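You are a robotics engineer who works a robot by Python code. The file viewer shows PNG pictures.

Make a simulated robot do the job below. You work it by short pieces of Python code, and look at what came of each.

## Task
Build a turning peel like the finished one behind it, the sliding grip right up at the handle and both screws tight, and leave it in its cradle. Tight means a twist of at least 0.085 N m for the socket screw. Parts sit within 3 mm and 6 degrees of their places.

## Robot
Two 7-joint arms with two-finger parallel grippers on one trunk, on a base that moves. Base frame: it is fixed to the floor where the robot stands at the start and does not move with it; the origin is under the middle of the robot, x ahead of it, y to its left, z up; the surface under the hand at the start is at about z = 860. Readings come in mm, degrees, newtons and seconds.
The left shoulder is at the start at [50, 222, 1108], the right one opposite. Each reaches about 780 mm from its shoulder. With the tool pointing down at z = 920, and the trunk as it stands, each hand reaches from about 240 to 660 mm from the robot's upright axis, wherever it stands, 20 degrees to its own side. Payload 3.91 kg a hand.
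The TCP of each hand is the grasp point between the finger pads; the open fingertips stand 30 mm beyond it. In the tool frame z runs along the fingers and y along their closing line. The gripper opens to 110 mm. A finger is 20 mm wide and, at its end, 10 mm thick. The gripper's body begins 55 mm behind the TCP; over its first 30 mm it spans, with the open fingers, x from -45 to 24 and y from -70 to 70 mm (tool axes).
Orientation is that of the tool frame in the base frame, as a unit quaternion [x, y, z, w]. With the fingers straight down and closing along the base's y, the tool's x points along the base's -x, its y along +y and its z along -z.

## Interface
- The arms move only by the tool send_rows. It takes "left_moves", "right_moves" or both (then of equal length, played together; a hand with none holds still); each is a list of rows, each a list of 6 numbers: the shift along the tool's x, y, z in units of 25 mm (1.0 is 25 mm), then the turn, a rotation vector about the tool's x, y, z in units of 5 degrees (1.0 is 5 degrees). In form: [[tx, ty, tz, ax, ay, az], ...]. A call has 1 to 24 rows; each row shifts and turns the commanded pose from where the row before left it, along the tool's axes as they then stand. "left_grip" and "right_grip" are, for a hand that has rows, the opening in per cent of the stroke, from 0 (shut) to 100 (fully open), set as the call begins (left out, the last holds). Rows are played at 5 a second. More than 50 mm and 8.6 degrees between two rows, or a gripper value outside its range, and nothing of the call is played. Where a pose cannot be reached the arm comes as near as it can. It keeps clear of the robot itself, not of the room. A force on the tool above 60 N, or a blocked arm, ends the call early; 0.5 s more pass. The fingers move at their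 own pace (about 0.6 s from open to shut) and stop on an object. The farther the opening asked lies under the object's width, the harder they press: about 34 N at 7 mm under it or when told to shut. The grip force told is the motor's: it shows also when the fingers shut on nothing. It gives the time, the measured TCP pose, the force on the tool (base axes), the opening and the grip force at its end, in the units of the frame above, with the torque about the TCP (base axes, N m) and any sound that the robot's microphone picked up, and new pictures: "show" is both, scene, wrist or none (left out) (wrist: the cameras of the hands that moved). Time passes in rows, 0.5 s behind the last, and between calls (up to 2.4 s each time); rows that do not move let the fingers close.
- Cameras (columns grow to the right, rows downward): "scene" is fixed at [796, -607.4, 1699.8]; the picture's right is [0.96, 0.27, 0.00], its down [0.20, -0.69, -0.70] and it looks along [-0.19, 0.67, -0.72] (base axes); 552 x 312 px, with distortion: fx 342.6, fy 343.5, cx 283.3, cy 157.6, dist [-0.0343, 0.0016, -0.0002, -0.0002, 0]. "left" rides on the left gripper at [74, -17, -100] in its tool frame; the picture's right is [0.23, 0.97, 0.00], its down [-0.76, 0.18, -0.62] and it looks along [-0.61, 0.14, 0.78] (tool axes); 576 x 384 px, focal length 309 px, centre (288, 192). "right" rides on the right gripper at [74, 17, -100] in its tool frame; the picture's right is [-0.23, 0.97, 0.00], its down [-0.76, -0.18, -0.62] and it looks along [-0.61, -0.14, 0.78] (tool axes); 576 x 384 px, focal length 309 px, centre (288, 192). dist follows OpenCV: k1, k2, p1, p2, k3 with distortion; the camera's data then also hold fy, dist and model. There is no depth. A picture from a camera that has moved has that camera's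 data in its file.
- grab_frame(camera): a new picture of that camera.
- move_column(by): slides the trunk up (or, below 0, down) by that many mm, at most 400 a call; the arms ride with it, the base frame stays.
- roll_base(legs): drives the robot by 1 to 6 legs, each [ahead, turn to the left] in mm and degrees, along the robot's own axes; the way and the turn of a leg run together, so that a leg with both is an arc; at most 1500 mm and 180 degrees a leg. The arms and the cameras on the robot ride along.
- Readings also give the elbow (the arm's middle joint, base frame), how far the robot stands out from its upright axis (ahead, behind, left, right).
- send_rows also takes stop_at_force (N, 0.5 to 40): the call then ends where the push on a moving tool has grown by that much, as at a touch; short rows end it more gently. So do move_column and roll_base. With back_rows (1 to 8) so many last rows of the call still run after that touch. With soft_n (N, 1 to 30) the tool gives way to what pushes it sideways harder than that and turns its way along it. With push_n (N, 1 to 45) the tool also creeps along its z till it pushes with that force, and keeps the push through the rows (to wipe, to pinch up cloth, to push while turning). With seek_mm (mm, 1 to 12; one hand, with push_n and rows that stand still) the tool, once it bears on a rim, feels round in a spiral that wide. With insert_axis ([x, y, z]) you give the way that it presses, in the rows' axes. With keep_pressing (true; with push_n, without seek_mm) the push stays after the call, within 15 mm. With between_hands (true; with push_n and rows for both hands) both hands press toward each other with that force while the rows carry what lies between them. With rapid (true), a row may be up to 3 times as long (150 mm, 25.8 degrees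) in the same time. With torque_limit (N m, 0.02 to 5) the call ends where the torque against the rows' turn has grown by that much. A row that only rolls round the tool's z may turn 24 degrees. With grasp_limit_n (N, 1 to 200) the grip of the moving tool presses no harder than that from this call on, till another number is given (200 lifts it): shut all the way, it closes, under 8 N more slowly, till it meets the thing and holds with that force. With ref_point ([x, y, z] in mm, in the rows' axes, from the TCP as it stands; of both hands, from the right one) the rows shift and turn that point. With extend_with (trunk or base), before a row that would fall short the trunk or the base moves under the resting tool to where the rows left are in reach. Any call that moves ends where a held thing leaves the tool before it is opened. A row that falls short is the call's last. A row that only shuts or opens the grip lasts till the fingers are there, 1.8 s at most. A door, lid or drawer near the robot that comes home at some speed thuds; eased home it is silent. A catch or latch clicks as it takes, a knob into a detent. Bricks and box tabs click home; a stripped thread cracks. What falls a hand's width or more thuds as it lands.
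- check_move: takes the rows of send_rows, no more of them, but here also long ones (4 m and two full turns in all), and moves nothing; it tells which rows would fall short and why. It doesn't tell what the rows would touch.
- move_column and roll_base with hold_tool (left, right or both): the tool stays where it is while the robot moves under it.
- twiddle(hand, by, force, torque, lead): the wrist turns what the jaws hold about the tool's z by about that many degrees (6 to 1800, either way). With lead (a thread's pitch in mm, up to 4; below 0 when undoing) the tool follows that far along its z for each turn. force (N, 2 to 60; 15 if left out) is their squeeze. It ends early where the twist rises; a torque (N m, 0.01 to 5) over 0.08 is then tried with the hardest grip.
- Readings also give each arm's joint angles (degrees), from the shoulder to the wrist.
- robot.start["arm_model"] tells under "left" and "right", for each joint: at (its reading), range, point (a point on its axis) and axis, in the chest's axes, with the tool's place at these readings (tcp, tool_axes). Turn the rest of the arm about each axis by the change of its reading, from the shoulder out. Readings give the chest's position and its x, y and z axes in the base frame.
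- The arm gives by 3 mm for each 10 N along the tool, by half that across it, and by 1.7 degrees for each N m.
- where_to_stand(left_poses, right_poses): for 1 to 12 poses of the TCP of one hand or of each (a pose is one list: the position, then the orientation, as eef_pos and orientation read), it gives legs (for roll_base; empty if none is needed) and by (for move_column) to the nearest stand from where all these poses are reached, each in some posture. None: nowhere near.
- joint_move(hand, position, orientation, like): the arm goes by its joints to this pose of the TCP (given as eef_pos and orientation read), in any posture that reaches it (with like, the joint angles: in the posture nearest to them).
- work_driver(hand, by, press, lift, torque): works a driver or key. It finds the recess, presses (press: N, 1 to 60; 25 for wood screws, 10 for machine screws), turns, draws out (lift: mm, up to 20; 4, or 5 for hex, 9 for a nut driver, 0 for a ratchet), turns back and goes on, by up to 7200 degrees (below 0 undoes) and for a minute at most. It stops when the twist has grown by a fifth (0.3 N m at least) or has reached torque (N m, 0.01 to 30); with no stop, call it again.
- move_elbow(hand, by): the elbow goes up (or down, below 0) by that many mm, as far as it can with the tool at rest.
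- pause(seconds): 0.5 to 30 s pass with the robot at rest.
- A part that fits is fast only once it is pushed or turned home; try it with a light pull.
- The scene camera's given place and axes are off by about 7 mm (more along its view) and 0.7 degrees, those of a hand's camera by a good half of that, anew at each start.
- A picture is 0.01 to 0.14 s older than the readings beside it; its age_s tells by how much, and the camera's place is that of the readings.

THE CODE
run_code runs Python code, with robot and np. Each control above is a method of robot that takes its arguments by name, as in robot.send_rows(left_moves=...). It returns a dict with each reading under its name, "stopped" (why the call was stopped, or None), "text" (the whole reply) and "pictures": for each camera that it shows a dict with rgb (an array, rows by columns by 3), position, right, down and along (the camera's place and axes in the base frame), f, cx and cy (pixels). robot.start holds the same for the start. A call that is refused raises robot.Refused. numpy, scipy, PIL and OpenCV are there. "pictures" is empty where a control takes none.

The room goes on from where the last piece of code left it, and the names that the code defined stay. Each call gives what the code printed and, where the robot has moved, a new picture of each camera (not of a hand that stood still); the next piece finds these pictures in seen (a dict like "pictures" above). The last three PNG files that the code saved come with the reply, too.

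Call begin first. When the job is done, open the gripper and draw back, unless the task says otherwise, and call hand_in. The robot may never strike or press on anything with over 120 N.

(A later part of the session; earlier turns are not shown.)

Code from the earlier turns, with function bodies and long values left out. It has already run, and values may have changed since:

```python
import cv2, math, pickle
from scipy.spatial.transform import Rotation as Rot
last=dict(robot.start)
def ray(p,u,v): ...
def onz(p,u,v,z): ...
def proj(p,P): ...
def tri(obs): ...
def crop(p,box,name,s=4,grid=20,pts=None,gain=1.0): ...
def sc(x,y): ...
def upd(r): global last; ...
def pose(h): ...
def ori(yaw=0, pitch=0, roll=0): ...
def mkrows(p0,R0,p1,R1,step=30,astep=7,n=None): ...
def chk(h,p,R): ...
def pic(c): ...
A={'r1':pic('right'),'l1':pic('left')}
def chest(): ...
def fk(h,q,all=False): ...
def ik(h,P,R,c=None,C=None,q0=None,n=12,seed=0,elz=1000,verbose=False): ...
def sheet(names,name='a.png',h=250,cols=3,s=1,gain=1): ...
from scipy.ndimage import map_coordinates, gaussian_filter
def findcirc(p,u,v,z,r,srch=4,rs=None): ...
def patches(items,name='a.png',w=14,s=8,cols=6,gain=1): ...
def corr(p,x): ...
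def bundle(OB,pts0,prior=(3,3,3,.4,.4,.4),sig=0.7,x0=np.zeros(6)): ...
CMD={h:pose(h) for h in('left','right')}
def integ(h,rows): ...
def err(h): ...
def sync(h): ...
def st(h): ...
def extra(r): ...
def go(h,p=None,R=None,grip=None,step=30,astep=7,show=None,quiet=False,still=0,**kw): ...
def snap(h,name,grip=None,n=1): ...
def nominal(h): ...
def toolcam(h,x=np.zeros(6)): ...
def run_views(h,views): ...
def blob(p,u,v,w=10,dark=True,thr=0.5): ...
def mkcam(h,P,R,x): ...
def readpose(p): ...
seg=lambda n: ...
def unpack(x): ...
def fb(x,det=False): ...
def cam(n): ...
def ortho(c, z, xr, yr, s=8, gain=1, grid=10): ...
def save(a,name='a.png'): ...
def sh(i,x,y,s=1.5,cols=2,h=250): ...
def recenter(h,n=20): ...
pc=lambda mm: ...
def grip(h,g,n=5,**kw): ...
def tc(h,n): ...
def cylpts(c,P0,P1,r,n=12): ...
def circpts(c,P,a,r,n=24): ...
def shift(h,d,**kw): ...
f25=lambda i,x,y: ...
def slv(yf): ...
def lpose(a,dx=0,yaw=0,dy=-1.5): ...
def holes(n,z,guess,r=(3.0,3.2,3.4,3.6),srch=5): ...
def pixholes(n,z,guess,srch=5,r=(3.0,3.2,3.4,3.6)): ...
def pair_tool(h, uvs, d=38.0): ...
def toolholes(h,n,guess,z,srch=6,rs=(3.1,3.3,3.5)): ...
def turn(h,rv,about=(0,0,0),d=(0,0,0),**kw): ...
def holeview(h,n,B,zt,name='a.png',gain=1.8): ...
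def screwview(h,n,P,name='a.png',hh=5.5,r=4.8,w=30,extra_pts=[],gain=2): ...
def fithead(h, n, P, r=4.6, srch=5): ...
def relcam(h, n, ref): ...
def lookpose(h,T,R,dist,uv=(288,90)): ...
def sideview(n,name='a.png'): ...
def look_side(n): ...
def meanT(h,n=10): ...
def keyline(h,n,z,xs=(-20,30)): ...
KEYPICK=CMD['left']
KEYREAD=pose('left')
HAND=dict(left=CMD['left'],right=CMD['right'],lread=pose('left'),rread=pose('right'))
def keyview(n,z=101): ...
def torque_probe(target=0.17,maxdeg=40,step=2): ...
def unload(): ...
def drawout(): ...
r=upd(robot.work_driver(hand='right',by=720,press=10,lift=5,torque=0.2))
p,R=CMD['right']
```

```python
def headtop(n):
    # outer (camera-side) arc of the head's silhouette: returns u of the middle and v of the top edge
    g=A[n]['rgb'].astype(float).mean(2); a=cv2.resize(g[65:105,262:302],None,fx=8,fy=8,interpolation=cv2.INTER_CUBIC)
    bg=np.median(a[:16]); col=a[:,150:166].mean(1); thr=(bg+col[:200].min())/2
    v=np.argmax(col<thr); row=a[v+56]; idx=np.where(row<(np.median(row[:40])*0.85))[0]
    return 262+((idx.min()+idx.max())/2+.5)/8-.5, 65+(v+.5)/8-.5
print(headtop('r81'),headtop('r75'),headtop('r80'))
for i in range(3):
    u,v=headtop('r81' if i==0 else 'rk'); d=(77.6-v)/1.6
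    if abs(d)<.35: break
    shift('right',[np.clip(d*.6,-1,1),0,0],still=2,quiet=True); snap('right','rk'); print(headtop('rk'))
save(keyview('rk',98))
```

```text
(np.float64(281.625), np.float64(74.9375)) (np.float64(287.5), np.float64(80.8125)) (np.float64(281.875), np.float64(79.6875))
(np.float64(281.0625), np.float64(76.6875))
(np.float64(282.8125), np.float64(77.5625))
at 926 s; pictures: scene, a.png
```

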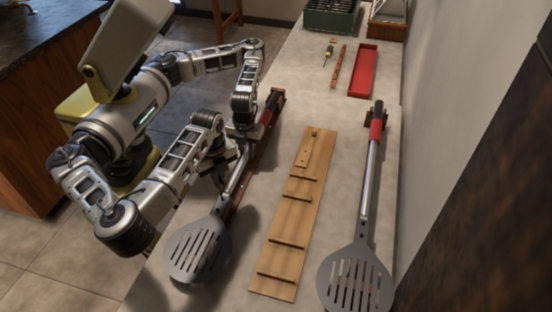

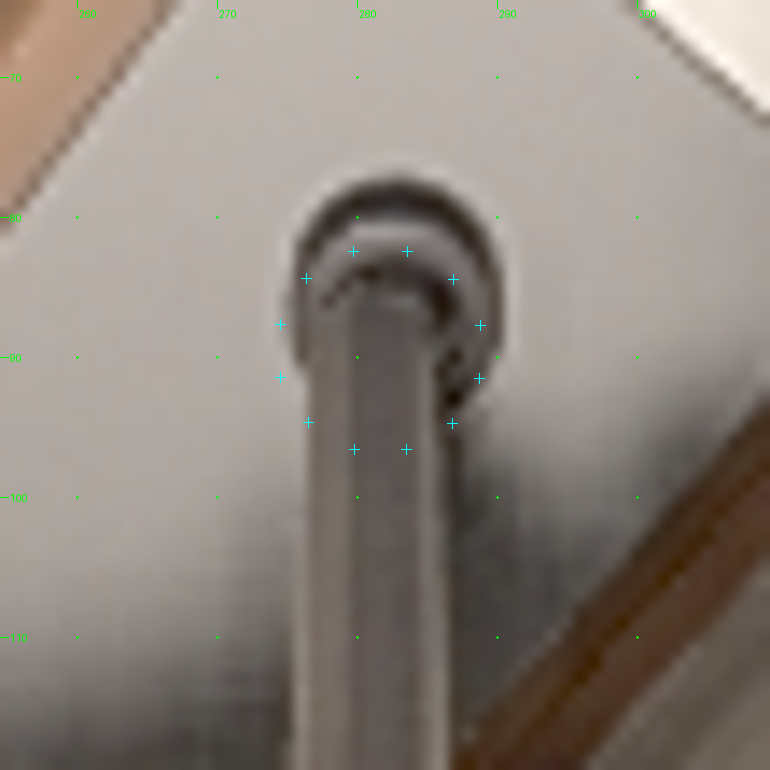

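```python
shift('right',[0,0.6,0],still=2,quiet=True); snap('right','rk'); print(headtop('rk'))
r=shift('right',[0,0,7],step=.5,stop_at_force=4)
snap('right','rk2',n=2); print(headtop('rk2'),meanT('right',4))
save(np.hstack([keyview('rk',98),keyview('rk2',95)]))
```

```text
(np.float64(281.0), np.float64(78.3125))
t=929.6 right p=[ 466.7  -75.6 1007.6] cmd=[ 465.3  -74.8 1003.5] e=[ 1.4 -0.8  4.1] a=[0.3 0.  0. ] F=[-0.1, 0.0, 0.6] T=[0.01, 0.01, -0.01] w=4.4 gf=34.5 stop=stopped in row 11 (right hand): the force on the tool changed by as much as was asked; the commanded pose now lies on the row's line, as far along as the tool got
   stopped in row 11 (right hand) the force on the tool changed by as much as was asked; the commanded pose now lies on the row's line, as far along as the tool got
   (resynced)
(np.float64(281.5625), np.float64(80.6875)) ([0.002, -0.005, 0.02], [0.0, -0.2, 0.2], 33.8)
at 931 s; pictures: scene, right, a.png
```

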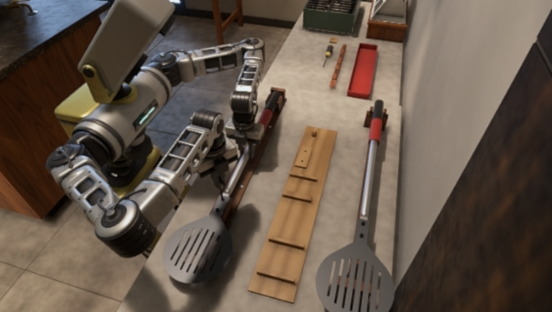

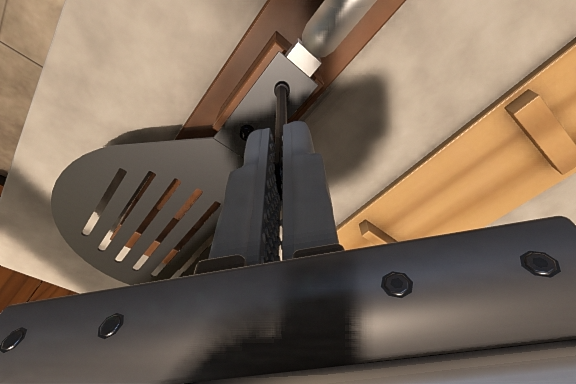

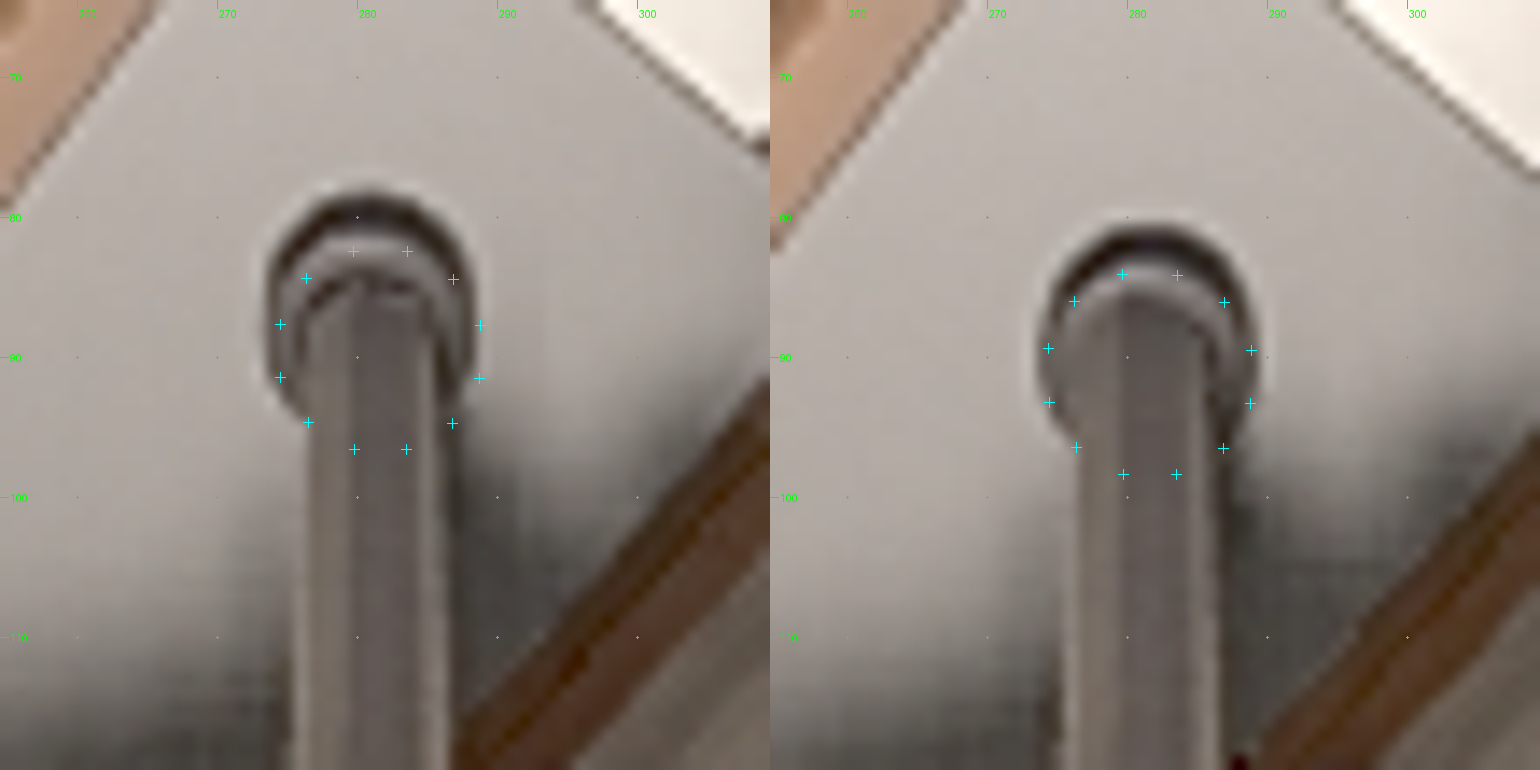

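```python
shift('right',[0,0,1.8],step=.5,still=2)
a=torque_probe(target=0.18,maxdeg=40)
snap('right','rk2'); save(keyview('rk2',95))
```

```text
t=932.5 right p=[ 466.6  -75.3 1007.6] cmd=[ 466.7  -75.6 1005.8] e=[-0.1  0.3  1.8] a=[ 0.1 -0.  -0. ] F=[-0.1, 0.3, 4.2] T=[0.03, 0.01, 0.05] w=4.4 gf=34.7 stop=None
   left_mean force [0.57, -0.05, 0.18]
   right_mean force [-0.45, -0.03, 4.52]
2 [-0.014, 0.018, 0.002] [-0.1, -0.7, 4.3] 4.4
4 [-0.026, 0.028, 0.002] [0.1, -0.3, 4.7] 4.4
6 [-0.016, 0.026, -0.002] [-0.4, -0.7, 5.4] 4.4
8 [-0.018, 0.032, -0.002] [-0.5, -0.6, 4.6] 4.4
10 [-0.038, 0.01, 0.002] [-0.4, -0.5, 4.9] 4.4
12 [0.006, -0.006, -0.01] [0.1, 0.0, 4.2] 4.4
14 [-0.084, -0.008, -0.004] [0.2, -1.1, 4.7] 4.4
16 [0.058, 0.044, -0.01] [-0.5, 0.5, 4.4] 4.4
18 [0.032, 0.044, -0.012] [-0.7, -0.2, 4.3] 4.4
20 [-0.036, 0.032, -0.004] [-0.4, -0.7, 4.1] 4.4
22 [-0.036, 0.044, -0.004] [-0.2, -0.7, 4.1] 4.4
24 [-0.02, 0.004, 0.006] [-0.1, -0.1, 2.1] 4.4
26 [-0.028, -0.058, 0.008] [0.7, -0.5, 4.6] 4.4
28 [-0.01, -0.058, 0.016] [1.1, -0.2, 4.5] 4.4
30 [0.012, -0.004, -0.002] [-0.3, -0.1, 7.3] 4.4
32 [-0.024, -0.032, -0.006] [0.7, -0.3, 4.9] 4.4
34 [-0.03, 0.016, 0.018] [-0.4, -0.2, 5.1] 4.4
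36 [-0.026, 0.034, -0.002] [-0.1, -0.4, 5.3] 4.4
38 [0.054, 0.086, 0.006] [-0.2, -0.0, 7.9] 4.4
40 [0.032, 0.026, -0.002] [-0.5, 0.2, 5.5] 4.4
at 978 s; pictures: scene, right, a.png
```

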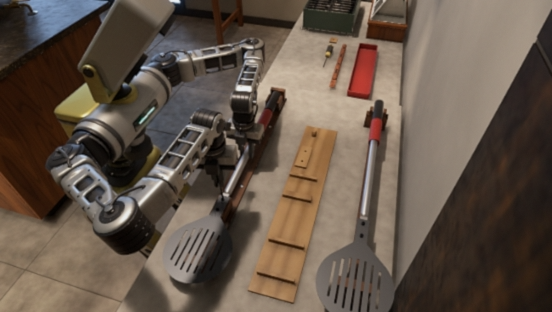

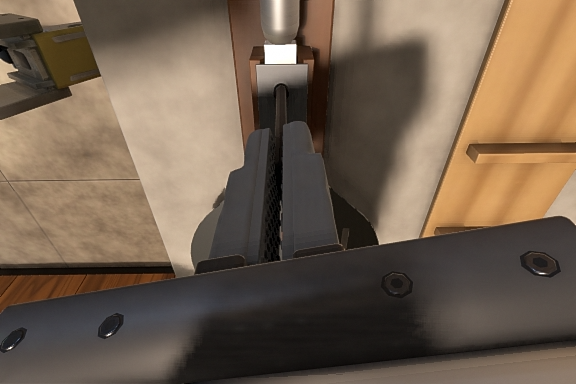

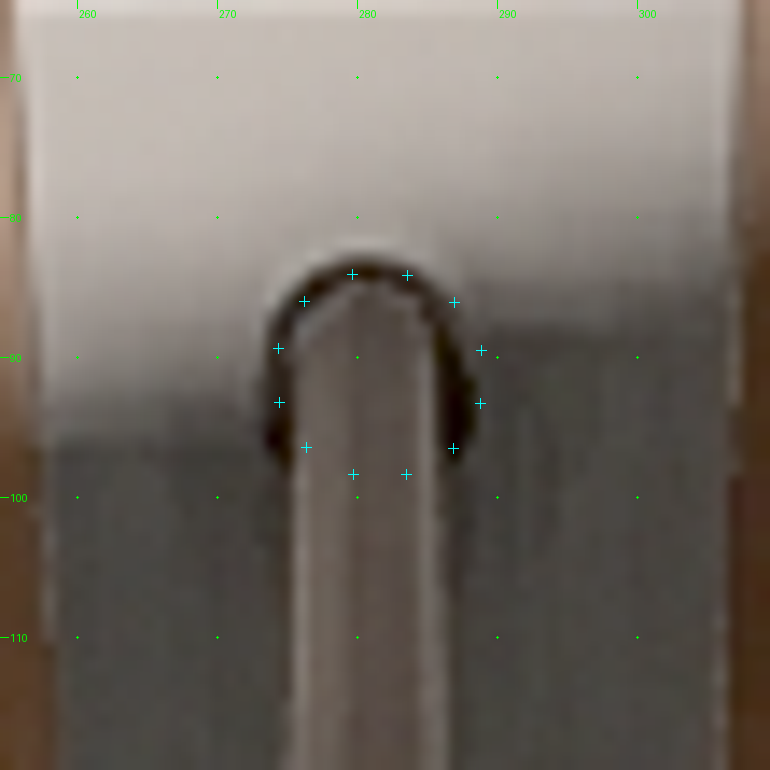

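```python
shift('right',[0,0,-9],step=2)
p,R=CMD['right']
ims=[]
for n,(dx,dy,yaw) in dict(s1=(45,-25,0),s2=(25,25,0),s3=(45,20,0)).items():
    go('right',[465.3+dx,-74.5+dy,1012.5],ori(yaw),quiet=True); snap('right',n,n=2)
    ims.append(np.hstack([ortho(cam(n),912.8,(457,473),(y-8,y+8),s=30,gain=1.6,grid=100) for y in(-112.5,-74.7)]))
save(np.vstack(ims))
```

```text
t=979.3 right p=[ 466.6  -75.3 1014.7] cmd=[ 466.7  -75.6 1014.8] e=[-0.1  0.3 -0.1] a=[-0.2 -0.2  0.1] F=[0.0, -0.2, 0.0] T=[-0.03, -0.01, -0.01] w=4.4 gf=33.6 stop=None
at 985 s; pictures: scene, right, a.png
```

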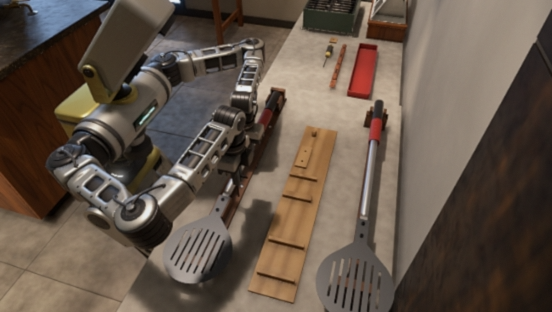

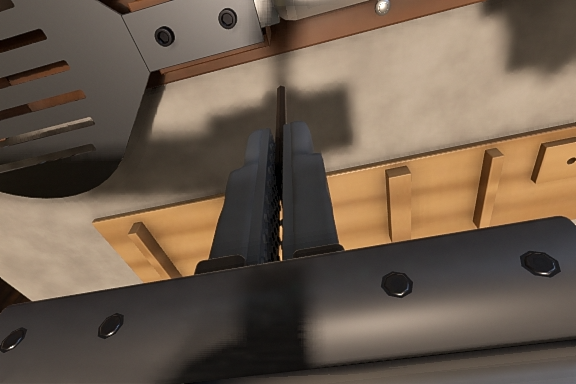

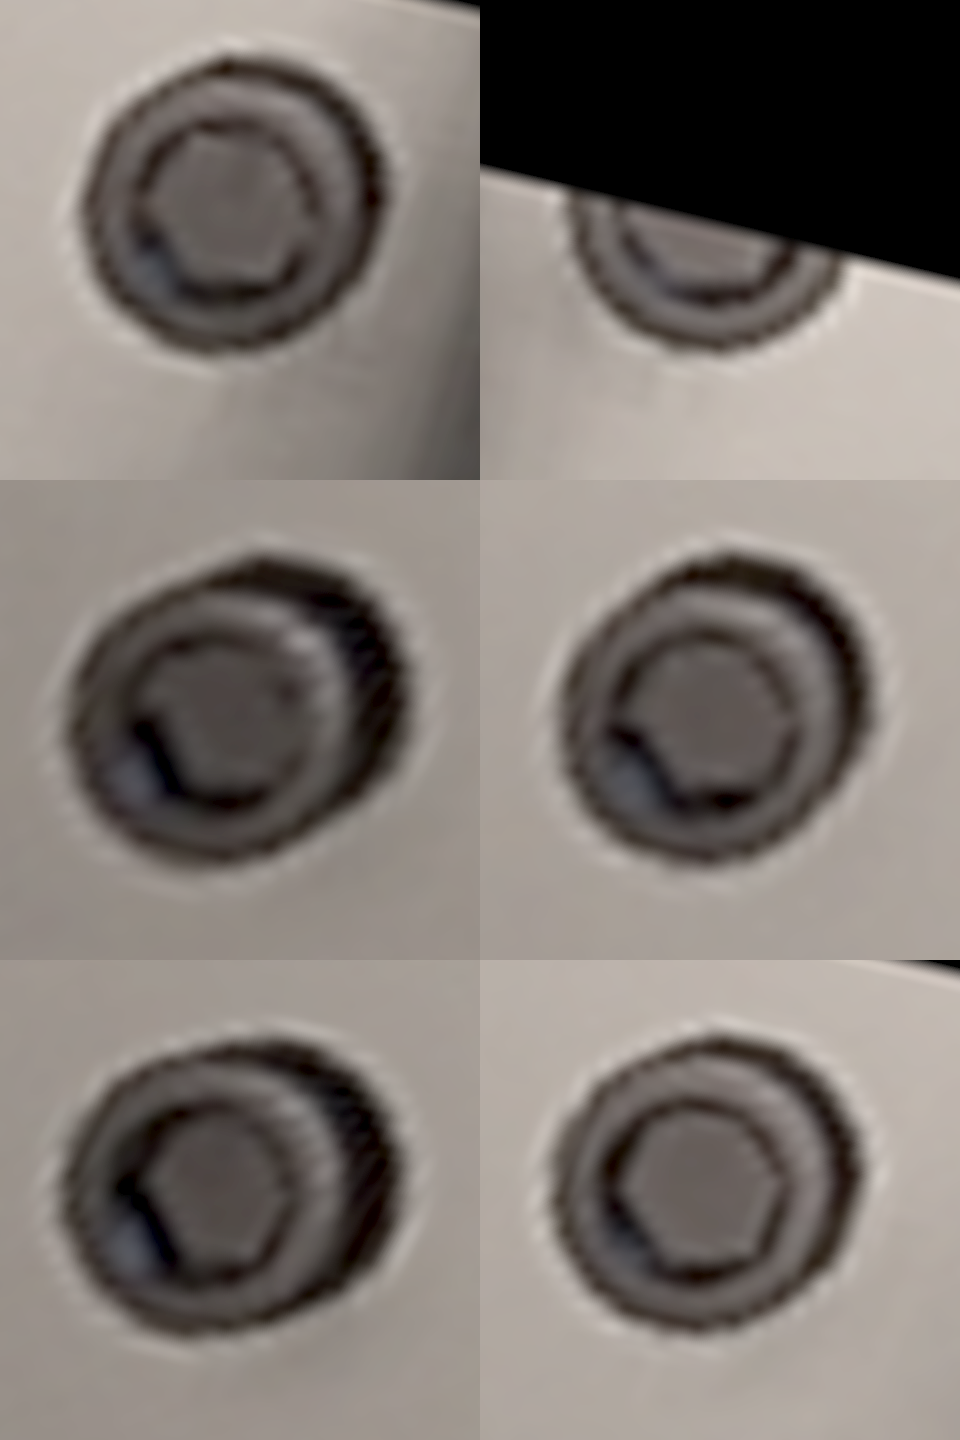

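```python
y_=Rot.from_quat(A['r76']['q']).apply([0,1,0]); print('H1 yaw',np.degrees(np.arctan2(-y_[0],y_[1])))
go('right',[490,-60,1018],ori(-20),quiet=True)
go('right',[465.8,-75.2,1016],ori(-20),quiet=True)
go('right',[465.8,-75.2,1010.5],ori(-20),step=1.5,still=2); snap('right','rk'); print(headtop('rk'))
save(keyview('rk',98))
```

```text
H1 yaw -41.975253981513475
t=987.7 right p=[ 463.8  -74.8 1010. ] cmd=[ 465.8  -75.2 1010.5] e=[-2.   0.4 -0.5] a=[-0.  -0.1  0.1] F=[0.4, -0.5, 0.6] T=[0.04, -0.01, 0.0] w=4.4 gf=34.3 stop=None
   left_mean force [0.04, -0.31, -0.04]
   right_mean force [0.05, 0.13, -0.16]
(np.float64(288.375), np.float64(82.1875))
at 988 s; pictures: scene, right, a.png
```

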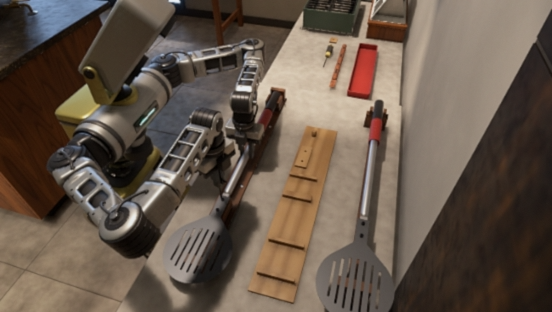

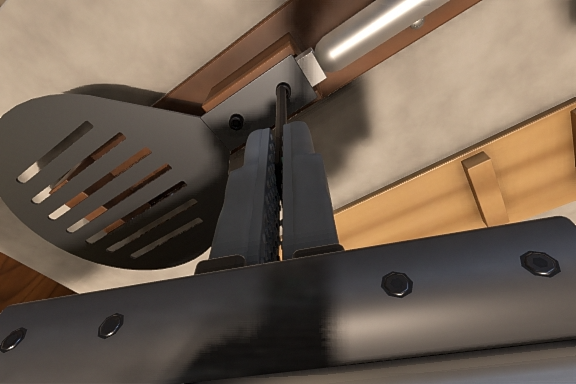

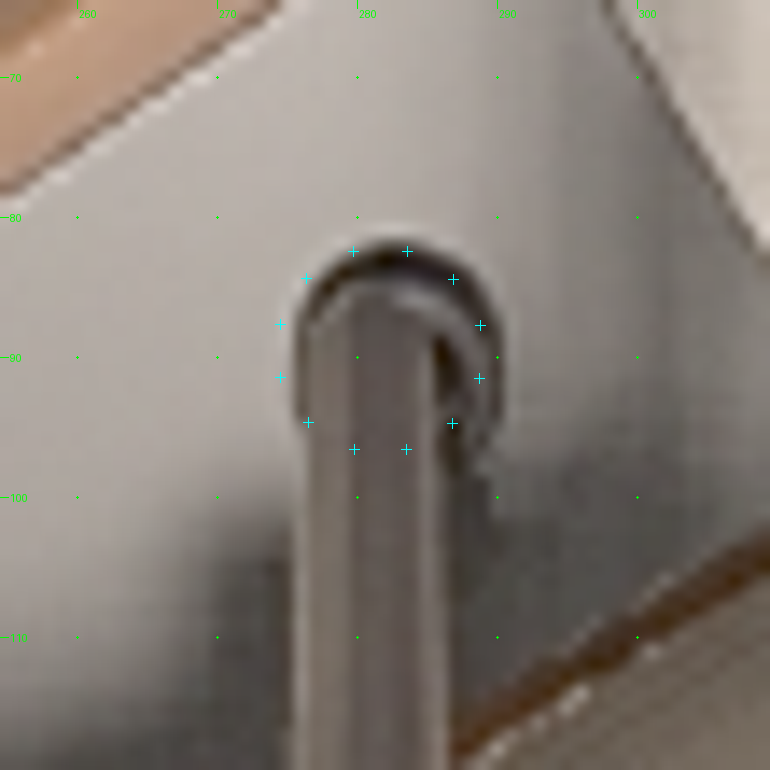

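```python
def headarc(n):
    g=gaussian_filter(A[n]['rgb'].astype(float).mean(2),.5); th=np.radians(np.linspace(-75,75,25))
    us=np.arange(274,290,.1); vs=np.arange(80,96,.1); U,V=np.meshgrid(us,vs); r=7.0
    f=lambda rr: map_coordinates(g,[V[...,None]-rr*np.cos(th),U[...,None]+rr*np.sin(th)],order=1)
    s=(f(r+.8)-f(r-.8)).mean(-1); i=np.unravel_index(s.argmax(),s.shape)
    return round(U[i],1),round(V[i]-r,1)
print(headarc('r75'),headarc('r81'),headarc('rk'))
def servo(vt,ut=281.1,n=8):
    for i in range(n):
        snap('right','rk'); u,v=headarc('rk'); c=tc('right','rk')
        d=onz(c,u,v+10,97)-onz(c,ut,vt+10,97); print(u,v,d[:2])
        if np.hypot(d[0],d[1])<.35: return True
        shift('right',[np.clip(d[0]*.5,-1,1),np.clip(d[1]*.5,-1,1),0],still=2,quiet=True)
    return False
if servo(77.8):
    r=shift('right',[0,0,8],step=.5,stop_at_force=4)
snap('right','rk2',n=2); print(headarc('rk2'),meanT('right',4),last['right_eef_pos'])
save(np.hstack([keyview('rk',98),keyview('rk2',95)]))
```

```text
(np.float64(281.6), np.float64(80.6)) (np.float64(281.5), np.float64(74.7)) (np.float64(282.8), np.float64(81.7))
282.8 81.6 [-2.56  0.45]
281.0 79.8 [-1.19 -0.37]
282.0 78.6 [-0.61  0.42]
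282.0 78.6 [-0.61  0.42]
280.9 79.9 [-1.24 -0.44]
279.8 77.8 [ 0.19 -0.78]
279.7 77.8 [ 0.2  -0.84]
282.0 77.1 [0.29 0.65]
(np.float64(280.8), np.float64(76.2)) ([-0.01, -0.01, -0.018], [0.3, -0.2, -0.4], 33.7) [466.4, -74.4, 1011.0]
at 998 s; pictures: scene, right, a.png
```

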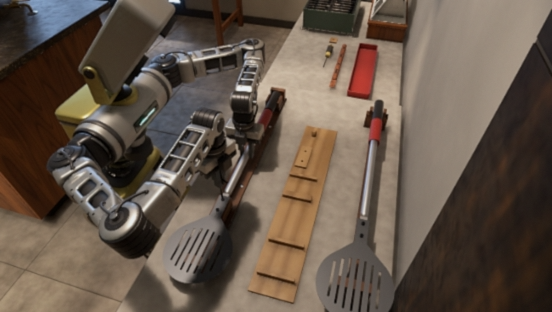

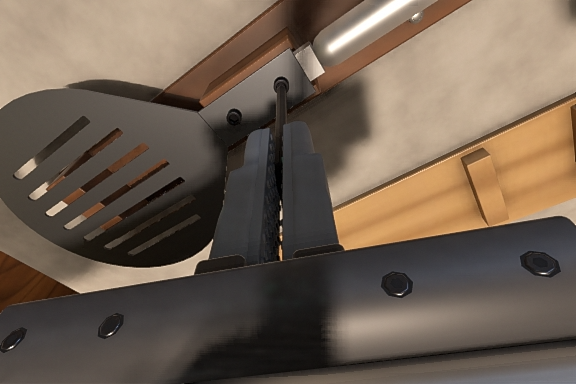

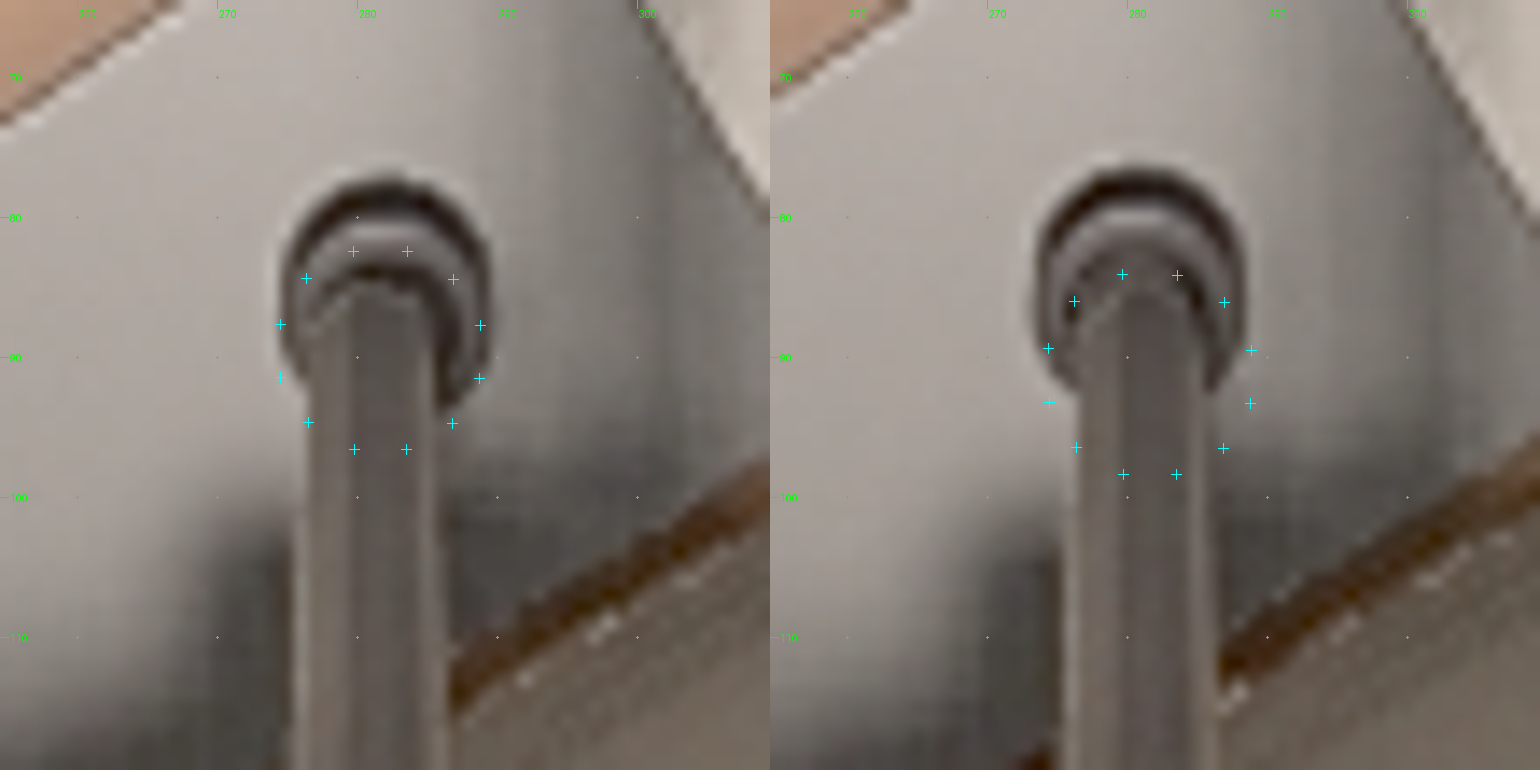

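```python
c0=CMD['right']
r=shift('right',[0.3,0,8],step=.5,stop_at_force=4)
snap('right','rk2',n=2); print(headarc('rk2'),meanT('right',4),last['right_eef_pos'])
save(keyview('rk2',95))
```

```text
t=1000.9 right p=[ 467.1  -75.3 1008.1] cmd=[ 467.8  -76.2 1002.5] e=[-0.7  0.9  5.6] a=[ 0.1 -0.2  0.1] F=[1.1, -1.0, 0.0] T=[0.06, -0.07, -0.02] w=4.4 gf=33.9 stop=stopped in row 14 (right hand): the force on the tool changed by as much as was asked; the commanded pose now lies on the row's line, as far along as the tool got
   stopped in row 14 (right hand) the force on the tool changed by as much as was asked; the commanded pose now lies on the row's line, as far along as the tool got
   (resynced)
(np.float64(281.4), np.float64(78.7)) ([0.04, -0.065, 0.008], [0.8, 0.4, 0.7], 33.9) [467.1, -75.3, 1008.1]
at 1003 s; pictures: scene, right, a.png
```

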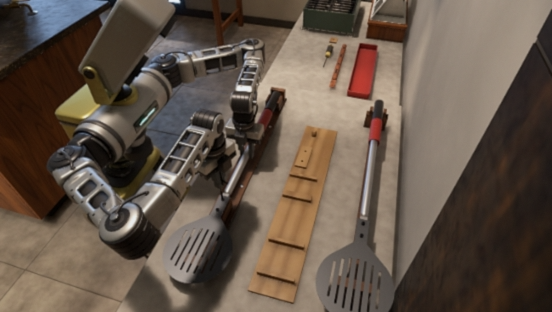

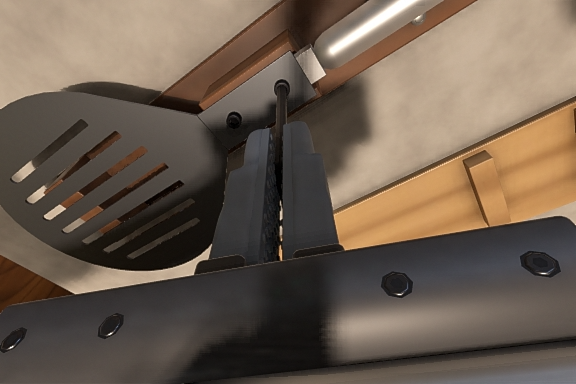

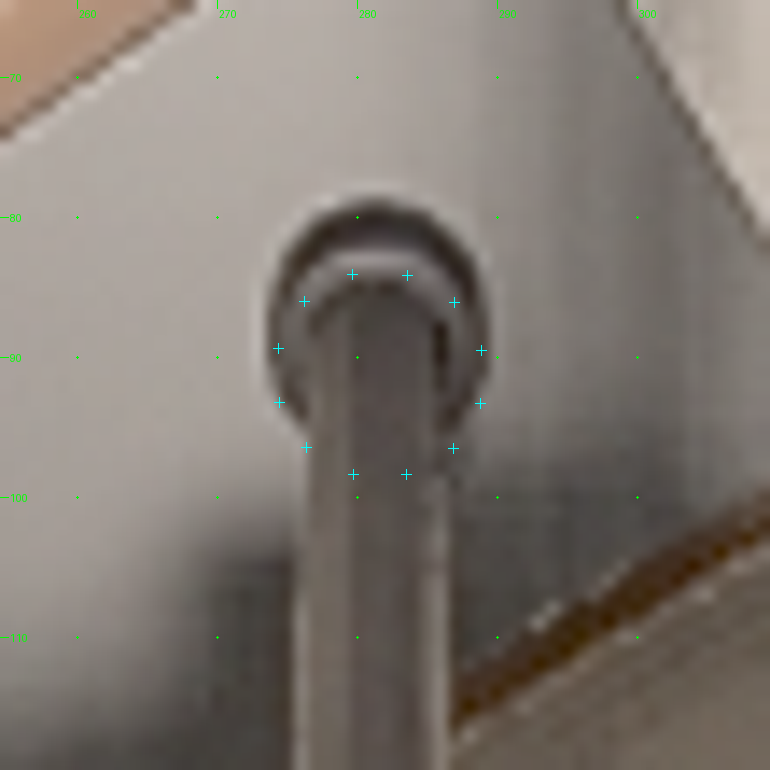

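```python
def torque_probe(target=0.18,maxdeg=40,step=2):
    a=0
    while a<maxdeg:
        r=turn('right',[0,0,step],about=(2.2,-.4,94),astep=1,quiet=True); a+=step
        T,F,g=meanT('right',4); print(a,T,F,last['right_grip_width'],last['right_eef_pos'])
        if T[2]>=target or r['stopped']: break
        if F[2]<3: shift('right',[0,0,.8],quiet=True)
    return a
shift('right',[0,0,2.5],step=.5,still=2)
a=torque_probe(target=0.18,maxdeg=36)
snap('right','rk2'); print(headarc('rk2')); save(keyview('rk2',95))
```

```text
t=1004.1 right p=[ 467.3  -75.6 1007.9] cmd=[ 467.1  -75.3 1005.6] e=[ 0.2 -0.3  2.3] a=[0.  0.1 0.1] F=[-0.6, 1.0, 7.1] T=[0.09, 0.07, 0.0] w=4.4 gf=34.3 stop=None
   left_mean force [0.43, -0.83, -0.08]
   right_mean force [-0.25, 0.87, 6.73]
2 [0.16, 0.055, -0.03] [-0.4, 1.8, 2.9] 4.4 [465.0, -77.1, 1005.2]
4 [0.032, 0.03, 0.028] [0.1, 0.0, 6.0] 4.4 [466.5, -76.3, 1005.7]
6 [0.002, 0.005, 0.0] [0.1, -0.2, 3.5] 4.4 [466.4, -76.4, 1005.7]
8 [-0.088, -0.028, 0.012] [-0.0, -1.2, 5.4] 4.4 [466.2, -75.8, 1005.7]
10 [-0.038, -0.003, 0.015] [0.0, 0.0, 5.8] 4.4 [466.3, -75.8, 1005.7]
12 [-0.018, 0.018, 0.03] [0.1, -0.2, 5.9] 4.4 [466.3, -76.3, 1005.7]
14 [-0.022, -0.028, 0.092] [-0.1, 0.2, 3.1] 4.4 [466.2, -75.5, 1005.3]
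16 [-0.012, -0.028, 0.137] [-0.4, 1.2, 4.9] 4.5 [465.3, -76.1, 1005.3]
18 [-0.028, 0.032, 0.105] [-0.8, 0.3, 3.1] 4.5 [465.9, -75.4, 1005.4]
20 [-0.085, -0.028, 0.13] [-0.6, -0.6, 3.2] 4.5 [465.7, -75.5, 1005.4]
22 [-0.035, -0.022, 0.113] [-0.1, 0.4, 5.2] 4.5 [465.9, -75.5, 1004.7]
24 [-0.058, 0.04, 0.155] [-1.0, -0.1, 3.5] 4.5 [466.6, -76.4, 1005.9]
26 [-0.065, 0.03, 0.148] [-1.2, 0.1, 3.6] 4.5 [466.4, -76.4, 1005.9]
28 [-0.065, 0.06, 0.135] [-1.2, 0.0, 5.5] 4.5 [466.3, -76.3, 1005.9]
30 [-0.068, -0.045, 0.128] [-0.8, 0.2, 5.2] 4.5 [466.0, -76.7, 1005.9]
32 [-0.065, -0.032, 0.145] [-0.1, 0.4, 5.1] 4.5 [465.5, -76.6, 1005.2]
34 [-0.143, 0.045, 0.19] [-1.8, -0.3, 5.4] 4.5 [467.1, -75.6, 1004.8]
(np.float64(281.3), np.float64(80.7))
at 1038 s; pictures: scene, right, a.png
```

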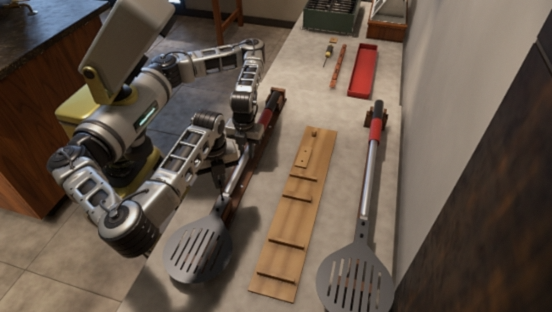

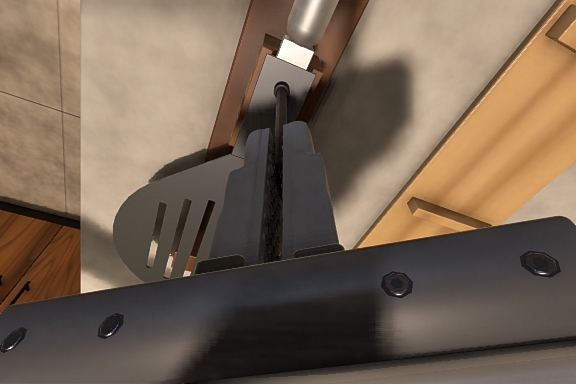

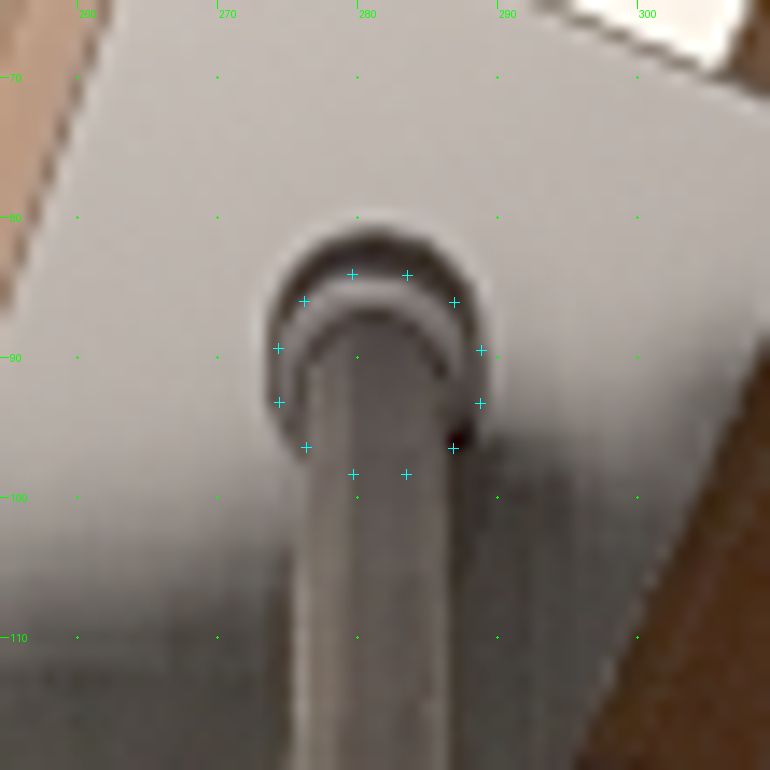

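```python
print(HAND)
print(KEYPICK, KEYREAD)
st('left'); st('right')
```

```text
{'left': (array([ 520.  ,   63.03, 1009.92]), Rotation.from_matrix(array([[-0.  ,  1.  ,  0.  ],
                            [ 0.71,  0.  , -0.71],
                            [-0.71, -0.  , -0.71]]))), 'right': (array([ 517.8 ,    9.65, 1032.47]), Rotation.from_matrix(array([[-1.  ,  0.  ,  0.  ],
                            [ 0.  ,  0.71,  0.71],
                            [ 0.  ,  0.71, -0.71]]))), 'lread': (array([ 518. ,   61.5, 1010.5]), Rotation.from_matrix(array([[-0.  ,  1.  , -0.  ],
                            [ 0.71,  0.  , -0.71],
                            [-0.71, -0.  , -0.71]]))), 'rread': (array([ 518.8,    7.1, 1031.9]), Rotation.from_matrix(array([[-1.  ,  0.  ,  0.  ],
                            [ 0.  ,  0.71,  0.71],
                            [ 0.  ,  0.71, -0.71]])))}
(array([646.6,  80. , 908.5]), Rotation.from_matrix(array([[-0.,  1.,  0.],
                            [ 1.,  0., -0.],
                            [-0.,  0., -1.]]))) (array([646.5,  80.9, 907.4]), Rotation.from_matrix(array([[-0.,  1., -0.],
                            [ 1.,  0.,  0.],
                            [ 0.,  0., -1.]])))
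t=1038.1 left p=[464.5 129.2 922.9] cmd=[469.7 130.  921.8] e=[-5.2 -0.8  1.1] a=[-0.3  0.2  0.2] F=[0.6, -0.2, -0.2] T=[-0.03, 0.03, -0.03] w=21.1 gf=33.9 stop=None
t=1038.1 right p=[ 467.1  -75.6 1004.8] cmd=[ 466.5  -76.5 1004.8] e=[0.6 0.9 0. ] a=[-0.5  0.5  0.2] F=[-1.7, -0.7, 5.6] T=[-0.11, 0.08, 0.13] w=4.5 gf=34.0 stop=None
at 1038 s; pictures: none, as the robot has not moved
```

```python
unload()
ok=drawout(); print(ok); st('right'); st('left')
```

```text
unload [-0.123, 0.068, 0.143] [-1.3, -0.7, 5.3]
unload [-0.043, 0.018, 0.06] [0.1, -0.4, 5.0]
unload [-0.025, 0.02, 0.035] [-0.1, 0.5, 4.8]
unload [-0.032, 0.023, 0.048] [-0.9, 0.2, 5.2]
unload [-0.032, 0.075, 0.025] [-1.4, -0.4, 4.9]
unload [0.002, 0.005, 0.022] [-0.4, 0.1, 5.4]
unload [-0.012, 0.005, 0.025] [-0.4, -0.0, 2.6]
unload [-0.022, 0.067, 0.015] [-1.1, -0.1, 3.2]
out 0 [0.007, -0.053, -0.003] [0.9, 0.4, -0.1] [465.3, -75.3, 1004.8] [-0.7, 0.2, 0.1]
out 1 [-0.037, 0.063, 0.017] [-0.6, -0.3, -2.6] [466.8, -76.1, 1005.4] [1.0, 0.3, -0.5]
stuck
False
t=1060.5 right p=[ 466.8  -76.1 1005.4] cmd=[ 465.6  -76.7 1007.2] e=[ 1.2  0.6 -1.8] a=[-0.6  0.4 -0.4] F=[-1.1, 0.3, -3.8] T=[-0.03, 0.07, 0.02] w=4.4 gf=34.3 stop=None
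t=1060.5 left p=[464.8 129.2 922.9] cmd=[469.7 130.  921.8] e=[-4.9 -0.8  1.1] a=[-0.3  0.2  0.4] F=[1.0, 0.3, -0.5] T=[-0.02, -0.04, 0.05] w=21.1 gf=34.1 stop=None
at 1061 s; pictures: scene, right
```

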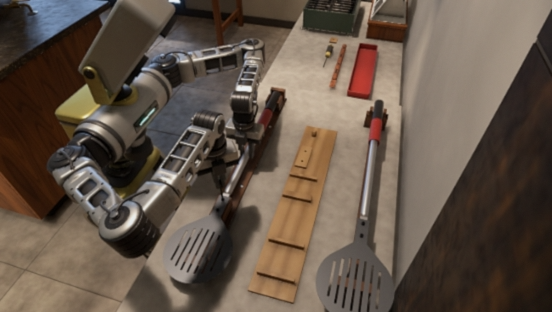

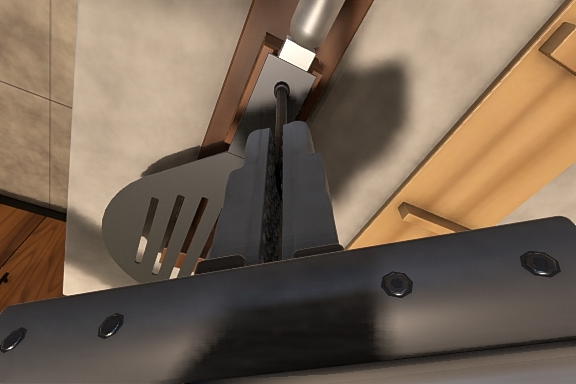

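```python
print(meanT('right',6))
shift('right',[0,0,1.0],step=.5,quiet=True); print(meanT('right',6), last['right_eef_pos'])
go('right',CMD['right'][0]+np.array([-.4,0,0]),quiet=True); print(meanT('right',6), last['right_eef_pos'])
turn('right',[0,0,-1.0],quiet=True); print(meanT('right',6), last['right_eef_pos'])
```

```text
([-0.043, 0.062, 0.015], [-0.7, -0.7, -2.5], 34.5)
([-0.023, 0.043, 0.0], [-0.4, -0.2, 0.2], 34.1) [466.7, -76.1, 1005.5]
([-0.032, 0.027, 0.008], [-0.4, 0.2, 2.3], 33.9) [466.6, -76.1, 1005.3]
([-0.022, 0.01, 0.01], [0.1, -0.8, 2.8], 34.1) [466.8, -76.4, 1006.0]
at 1069 s; pictures: scene
```

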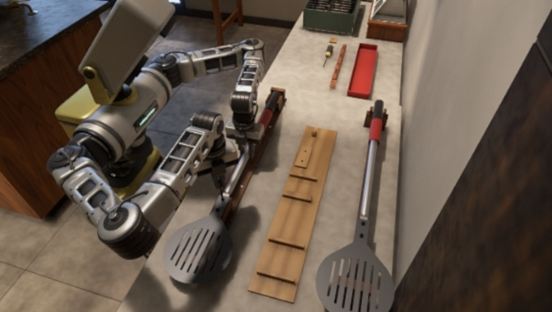

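```python
ok=drawout(); print(ok); st('right'); st('left')
```

```text
out 0 [0.027, -0.037, -0.01] [0.5, 0.1, -2.5] [465.6, -76.0, 1006.5] [-0.3, -0.4, 0.0]
out 1 [0.027, -0.11, -0.013] [1.0, 0.3, -1.0] [465.1, -76.3, 1007.1] [-1.9, -0.8, -0.3]
out 2 [0.007, -0.003, -0.01] [-0.2, -0.3, -0.6] [464.5, -76.1, 1008.6] [-1.3, 1.3, 0.0]
out 3 [0.02, 0.007, 0.007] [-0.1, -0.1, -0.2] [464.6, -75.1, 1009.7] [-1.1, 0.5, 0.0]
out 4 [0.013, -0.003, 0.007] [0.0, -0.2, 0.1] [464.6, -75.7, 1010.6] [-0.3, 0.0, -0.8]
out 5 [-0.013, 0.017, -0.02] [0.4, -0.3, -0.2] [464.9, -76.8, 1011.1] [0.3, 0.1, 0.1]
out 6 [0.003, 0.003, -0.01] [0.2, 0.2, -0.2] [465.6, -75.8, 1012.9] [-0.1, 0.8, -0.3]
True
t=1081.0 right p=[ 465.6  -75.8 1012.9] cmd=[ 465.1  -76.7 1014.6] e=[ 0.5  0.9 -1.7] a=[-0.1 -0.1  0. ] F=[0.6, -0.5, -0.2] T=[0.02, -0.01, -0.01] w=4.4 gf=34.5 stop=None
t=1081.0 left p=[464.5 129.2 922.9] cmd=[469.7 130.  921.8] e=[-5.2 -0.8  1.1] a=[-0.2  0.2  0.2] F=[-0.1, 0.8, -0.3] T=[0.02, 0.01, -0.02] w=21.1 gf=33.6 stop=None
at 1081 s; pictures: scene, right
```

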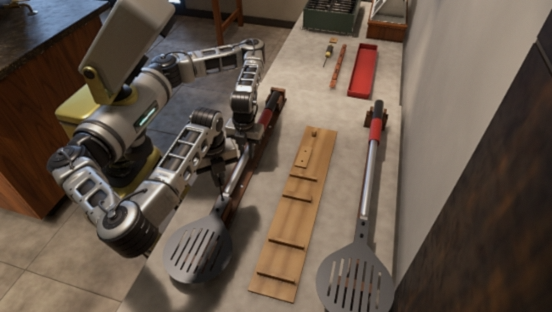

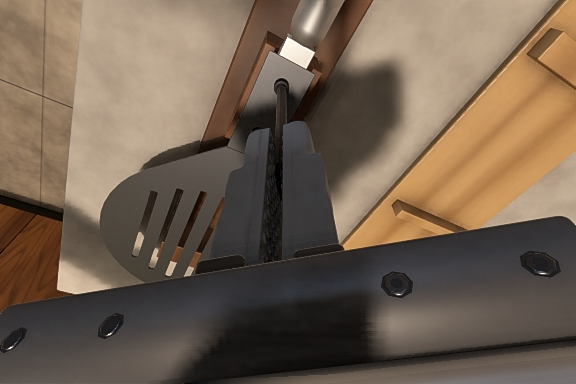

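```python
shift('right',[0,0,-12],step=3,stop_at_force=3)
shift('right',[0,0,-20],step=10)
sync('left')
grip('left',pc(28),5)
grip('left',pc(60),5)
go('left',CMD['left'][0]+np.array([0,0,75]),step=15)
```

```text
t=1082.3 right p=[ 464.5  -76.3 1025.6] cmd=[ 465.1  -76.7 1026.6] e=[-0.6  0.4 -1. ] a=[-0.1 -0.1  0. ] F=[-0.5, 0.4, 0.1] T=[0.01, -0.01, 0.02] w=4.4 gf=33.8 stop=None
t=1083.2 right p=[ 464.   -76.4 1044.6] cmd=[ 465.   -76.7 1046.6] e=[-1.   0.3 -2. ] a=[-0.2  0.  -0.1] F=[0.1, 0.1, 0.4] T=[0.0, 0.02, -0.02] w=4.4 gf=33.9 stop=None
t=1084.3 left p=[464.5 129.2 922.9] cmd=[464.5 129.2 922.9] e=[0. 0. 0.] a=[0. 0. 0.] F=[0.2, 0.0, 0.1] T=[0.04, 0.01, -0.02] w=28.3 gf=0.1 stop=None
   left_mean force [-0.24, -0.1, -0.2]
   right_mean force [0.23, 0.09, -0.41]
t=1085.7 left p=[464.5 129.2 922.9] cmd=[464.5 129.2 922.9] e=[0. 0. 0.] a=[0. 0. 0.] F=[1.0, -0.7, -0.1] T=[-0.01, 0.02, 0.01] w=60.2 gf=0.1 stop=None
   left_mean force [-0.08, -0.03, 0.15]
   right_mean force [0.07, -0.11, -0.3]
t=1087.2 left p=[465.1 130.8 997.7] cmd=[464.5 129.2 997.9] e=[ 0.6  1.6 -0.2] a=[-0.2 -0.2 -0.2] F=[0.0, 1.2, -0.7] T=[0.05, 0.01, 0.0] w=60.2 gf=0.0 stop=None
at 1087 s; pictures: scene, right, left
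```

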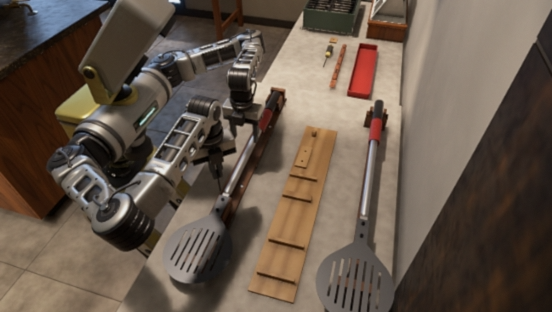

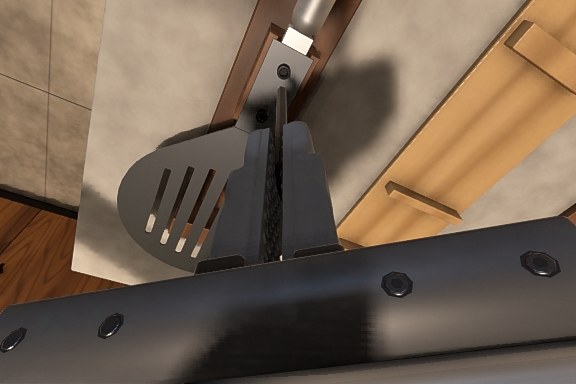

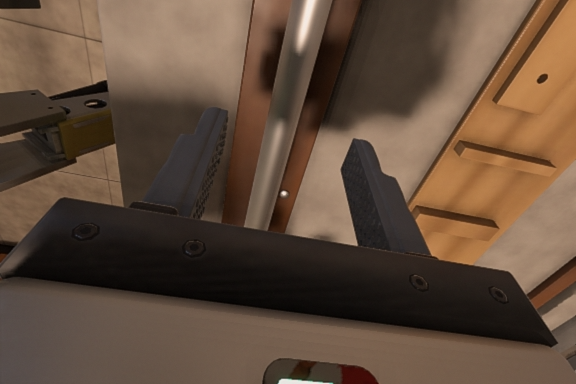

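```python
Pl,Rl=HAND['left']; Pr,Rr=HAND['right']
Plr=HAND['lread'][0]; Prr=HAND['rread'][0]
go('left',[500,170,1060],ori(-90),grip=pc(24))
go('left',Plr-Rl.apply([0,0,80]),Rl)
go('right',[500,-60,1070],ori(0))
go('right',Prr+np.array([0,-20,10]),Rr)
go('right',Prr,Rr,step=8)
snap('left','hb0'); snap('right','hb0r')
st('left'); st('right')
```

```text
t=1088.3 left p=[ 499.5  172.9 1059.8] cmd=[ 500.  170. 1060.] e=[-0.5  2.9 -0.2] a=[-0.4  0.1 -0.2] F=[1.0, 0.1, -0.5] T=[-0.02, -0.04, 0.03] w=24.4 gf=0.0 stop=None
t=1090.1 left p=[ 517.1  117.8 1068.2] cmd=[ 518.   118.1 1067.1] e=[-0.9 -0.3  1.1] a=[-0.  -0.1  0.4] F=[-0.4, 0.2, 0.2] T=[0.0, -0.01, 0.04] w=24.4 gf=0.1 stop=None
t=1092.0 right p=[ 499.8  -60.9 1068.8] cmd=[ 500.  -60. 1070.] e=[-0.2 -0.9 -1.2] a=[-0.1 -0.   0.1] F=[-0.3, 0.3, 0.9] T=[0.02, -0.02, -0.01] w=4.4 gf=34.2 stop=None
t=1093.9 right p=[ 520.3  -12.3 1043.2] cmd=[ 518.8  -12.9 1041.9] e=[1.5 0.6 1.3] a=[ 0.  -0.1 -0.3] F=[-0.1, 0.3, -0.2] T=[0.01, -0.02, 0.01] w=4.4 gf=34.0 stop=None
t=1094.8 right p=[ 518.2    8.6 1030.7] cmd=[ 518.8    7.1 1031.9] e=[-0.6  1.5 -1.2] a=[-0.1 -0.  -0.3] F=[0.4, 0.2, -0.2] T=[0.01, -0.01, 0.01] w=4.4 gf=33.8 stop=None
t=1095.4 left p=[ 517.   117.8 1068. ] cmd=[ 518.   118.1 1067.1] e=[-1.  -0.3  0.9] a=[-0.  -0.1  0.4] F=[-0.5, 0.4, -0.3] T=[0.02, 0.02, -0.05] w=24.4 gf=0.0 stop=None
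t=1095.4 right p=[ 518.2    8.2 1030.8] cmd=[ 518.8    7.1 1031.9] e=[-0.6  1.1 -1.1] a=[-0.1 -0.  -0.3] F=[0.1, 0.0, -0.2] T=[-0.01, 0.0, 0.01] w=4.4 gf=33.8 stop=None
at 1095 s; pictures: scene, right, left
```

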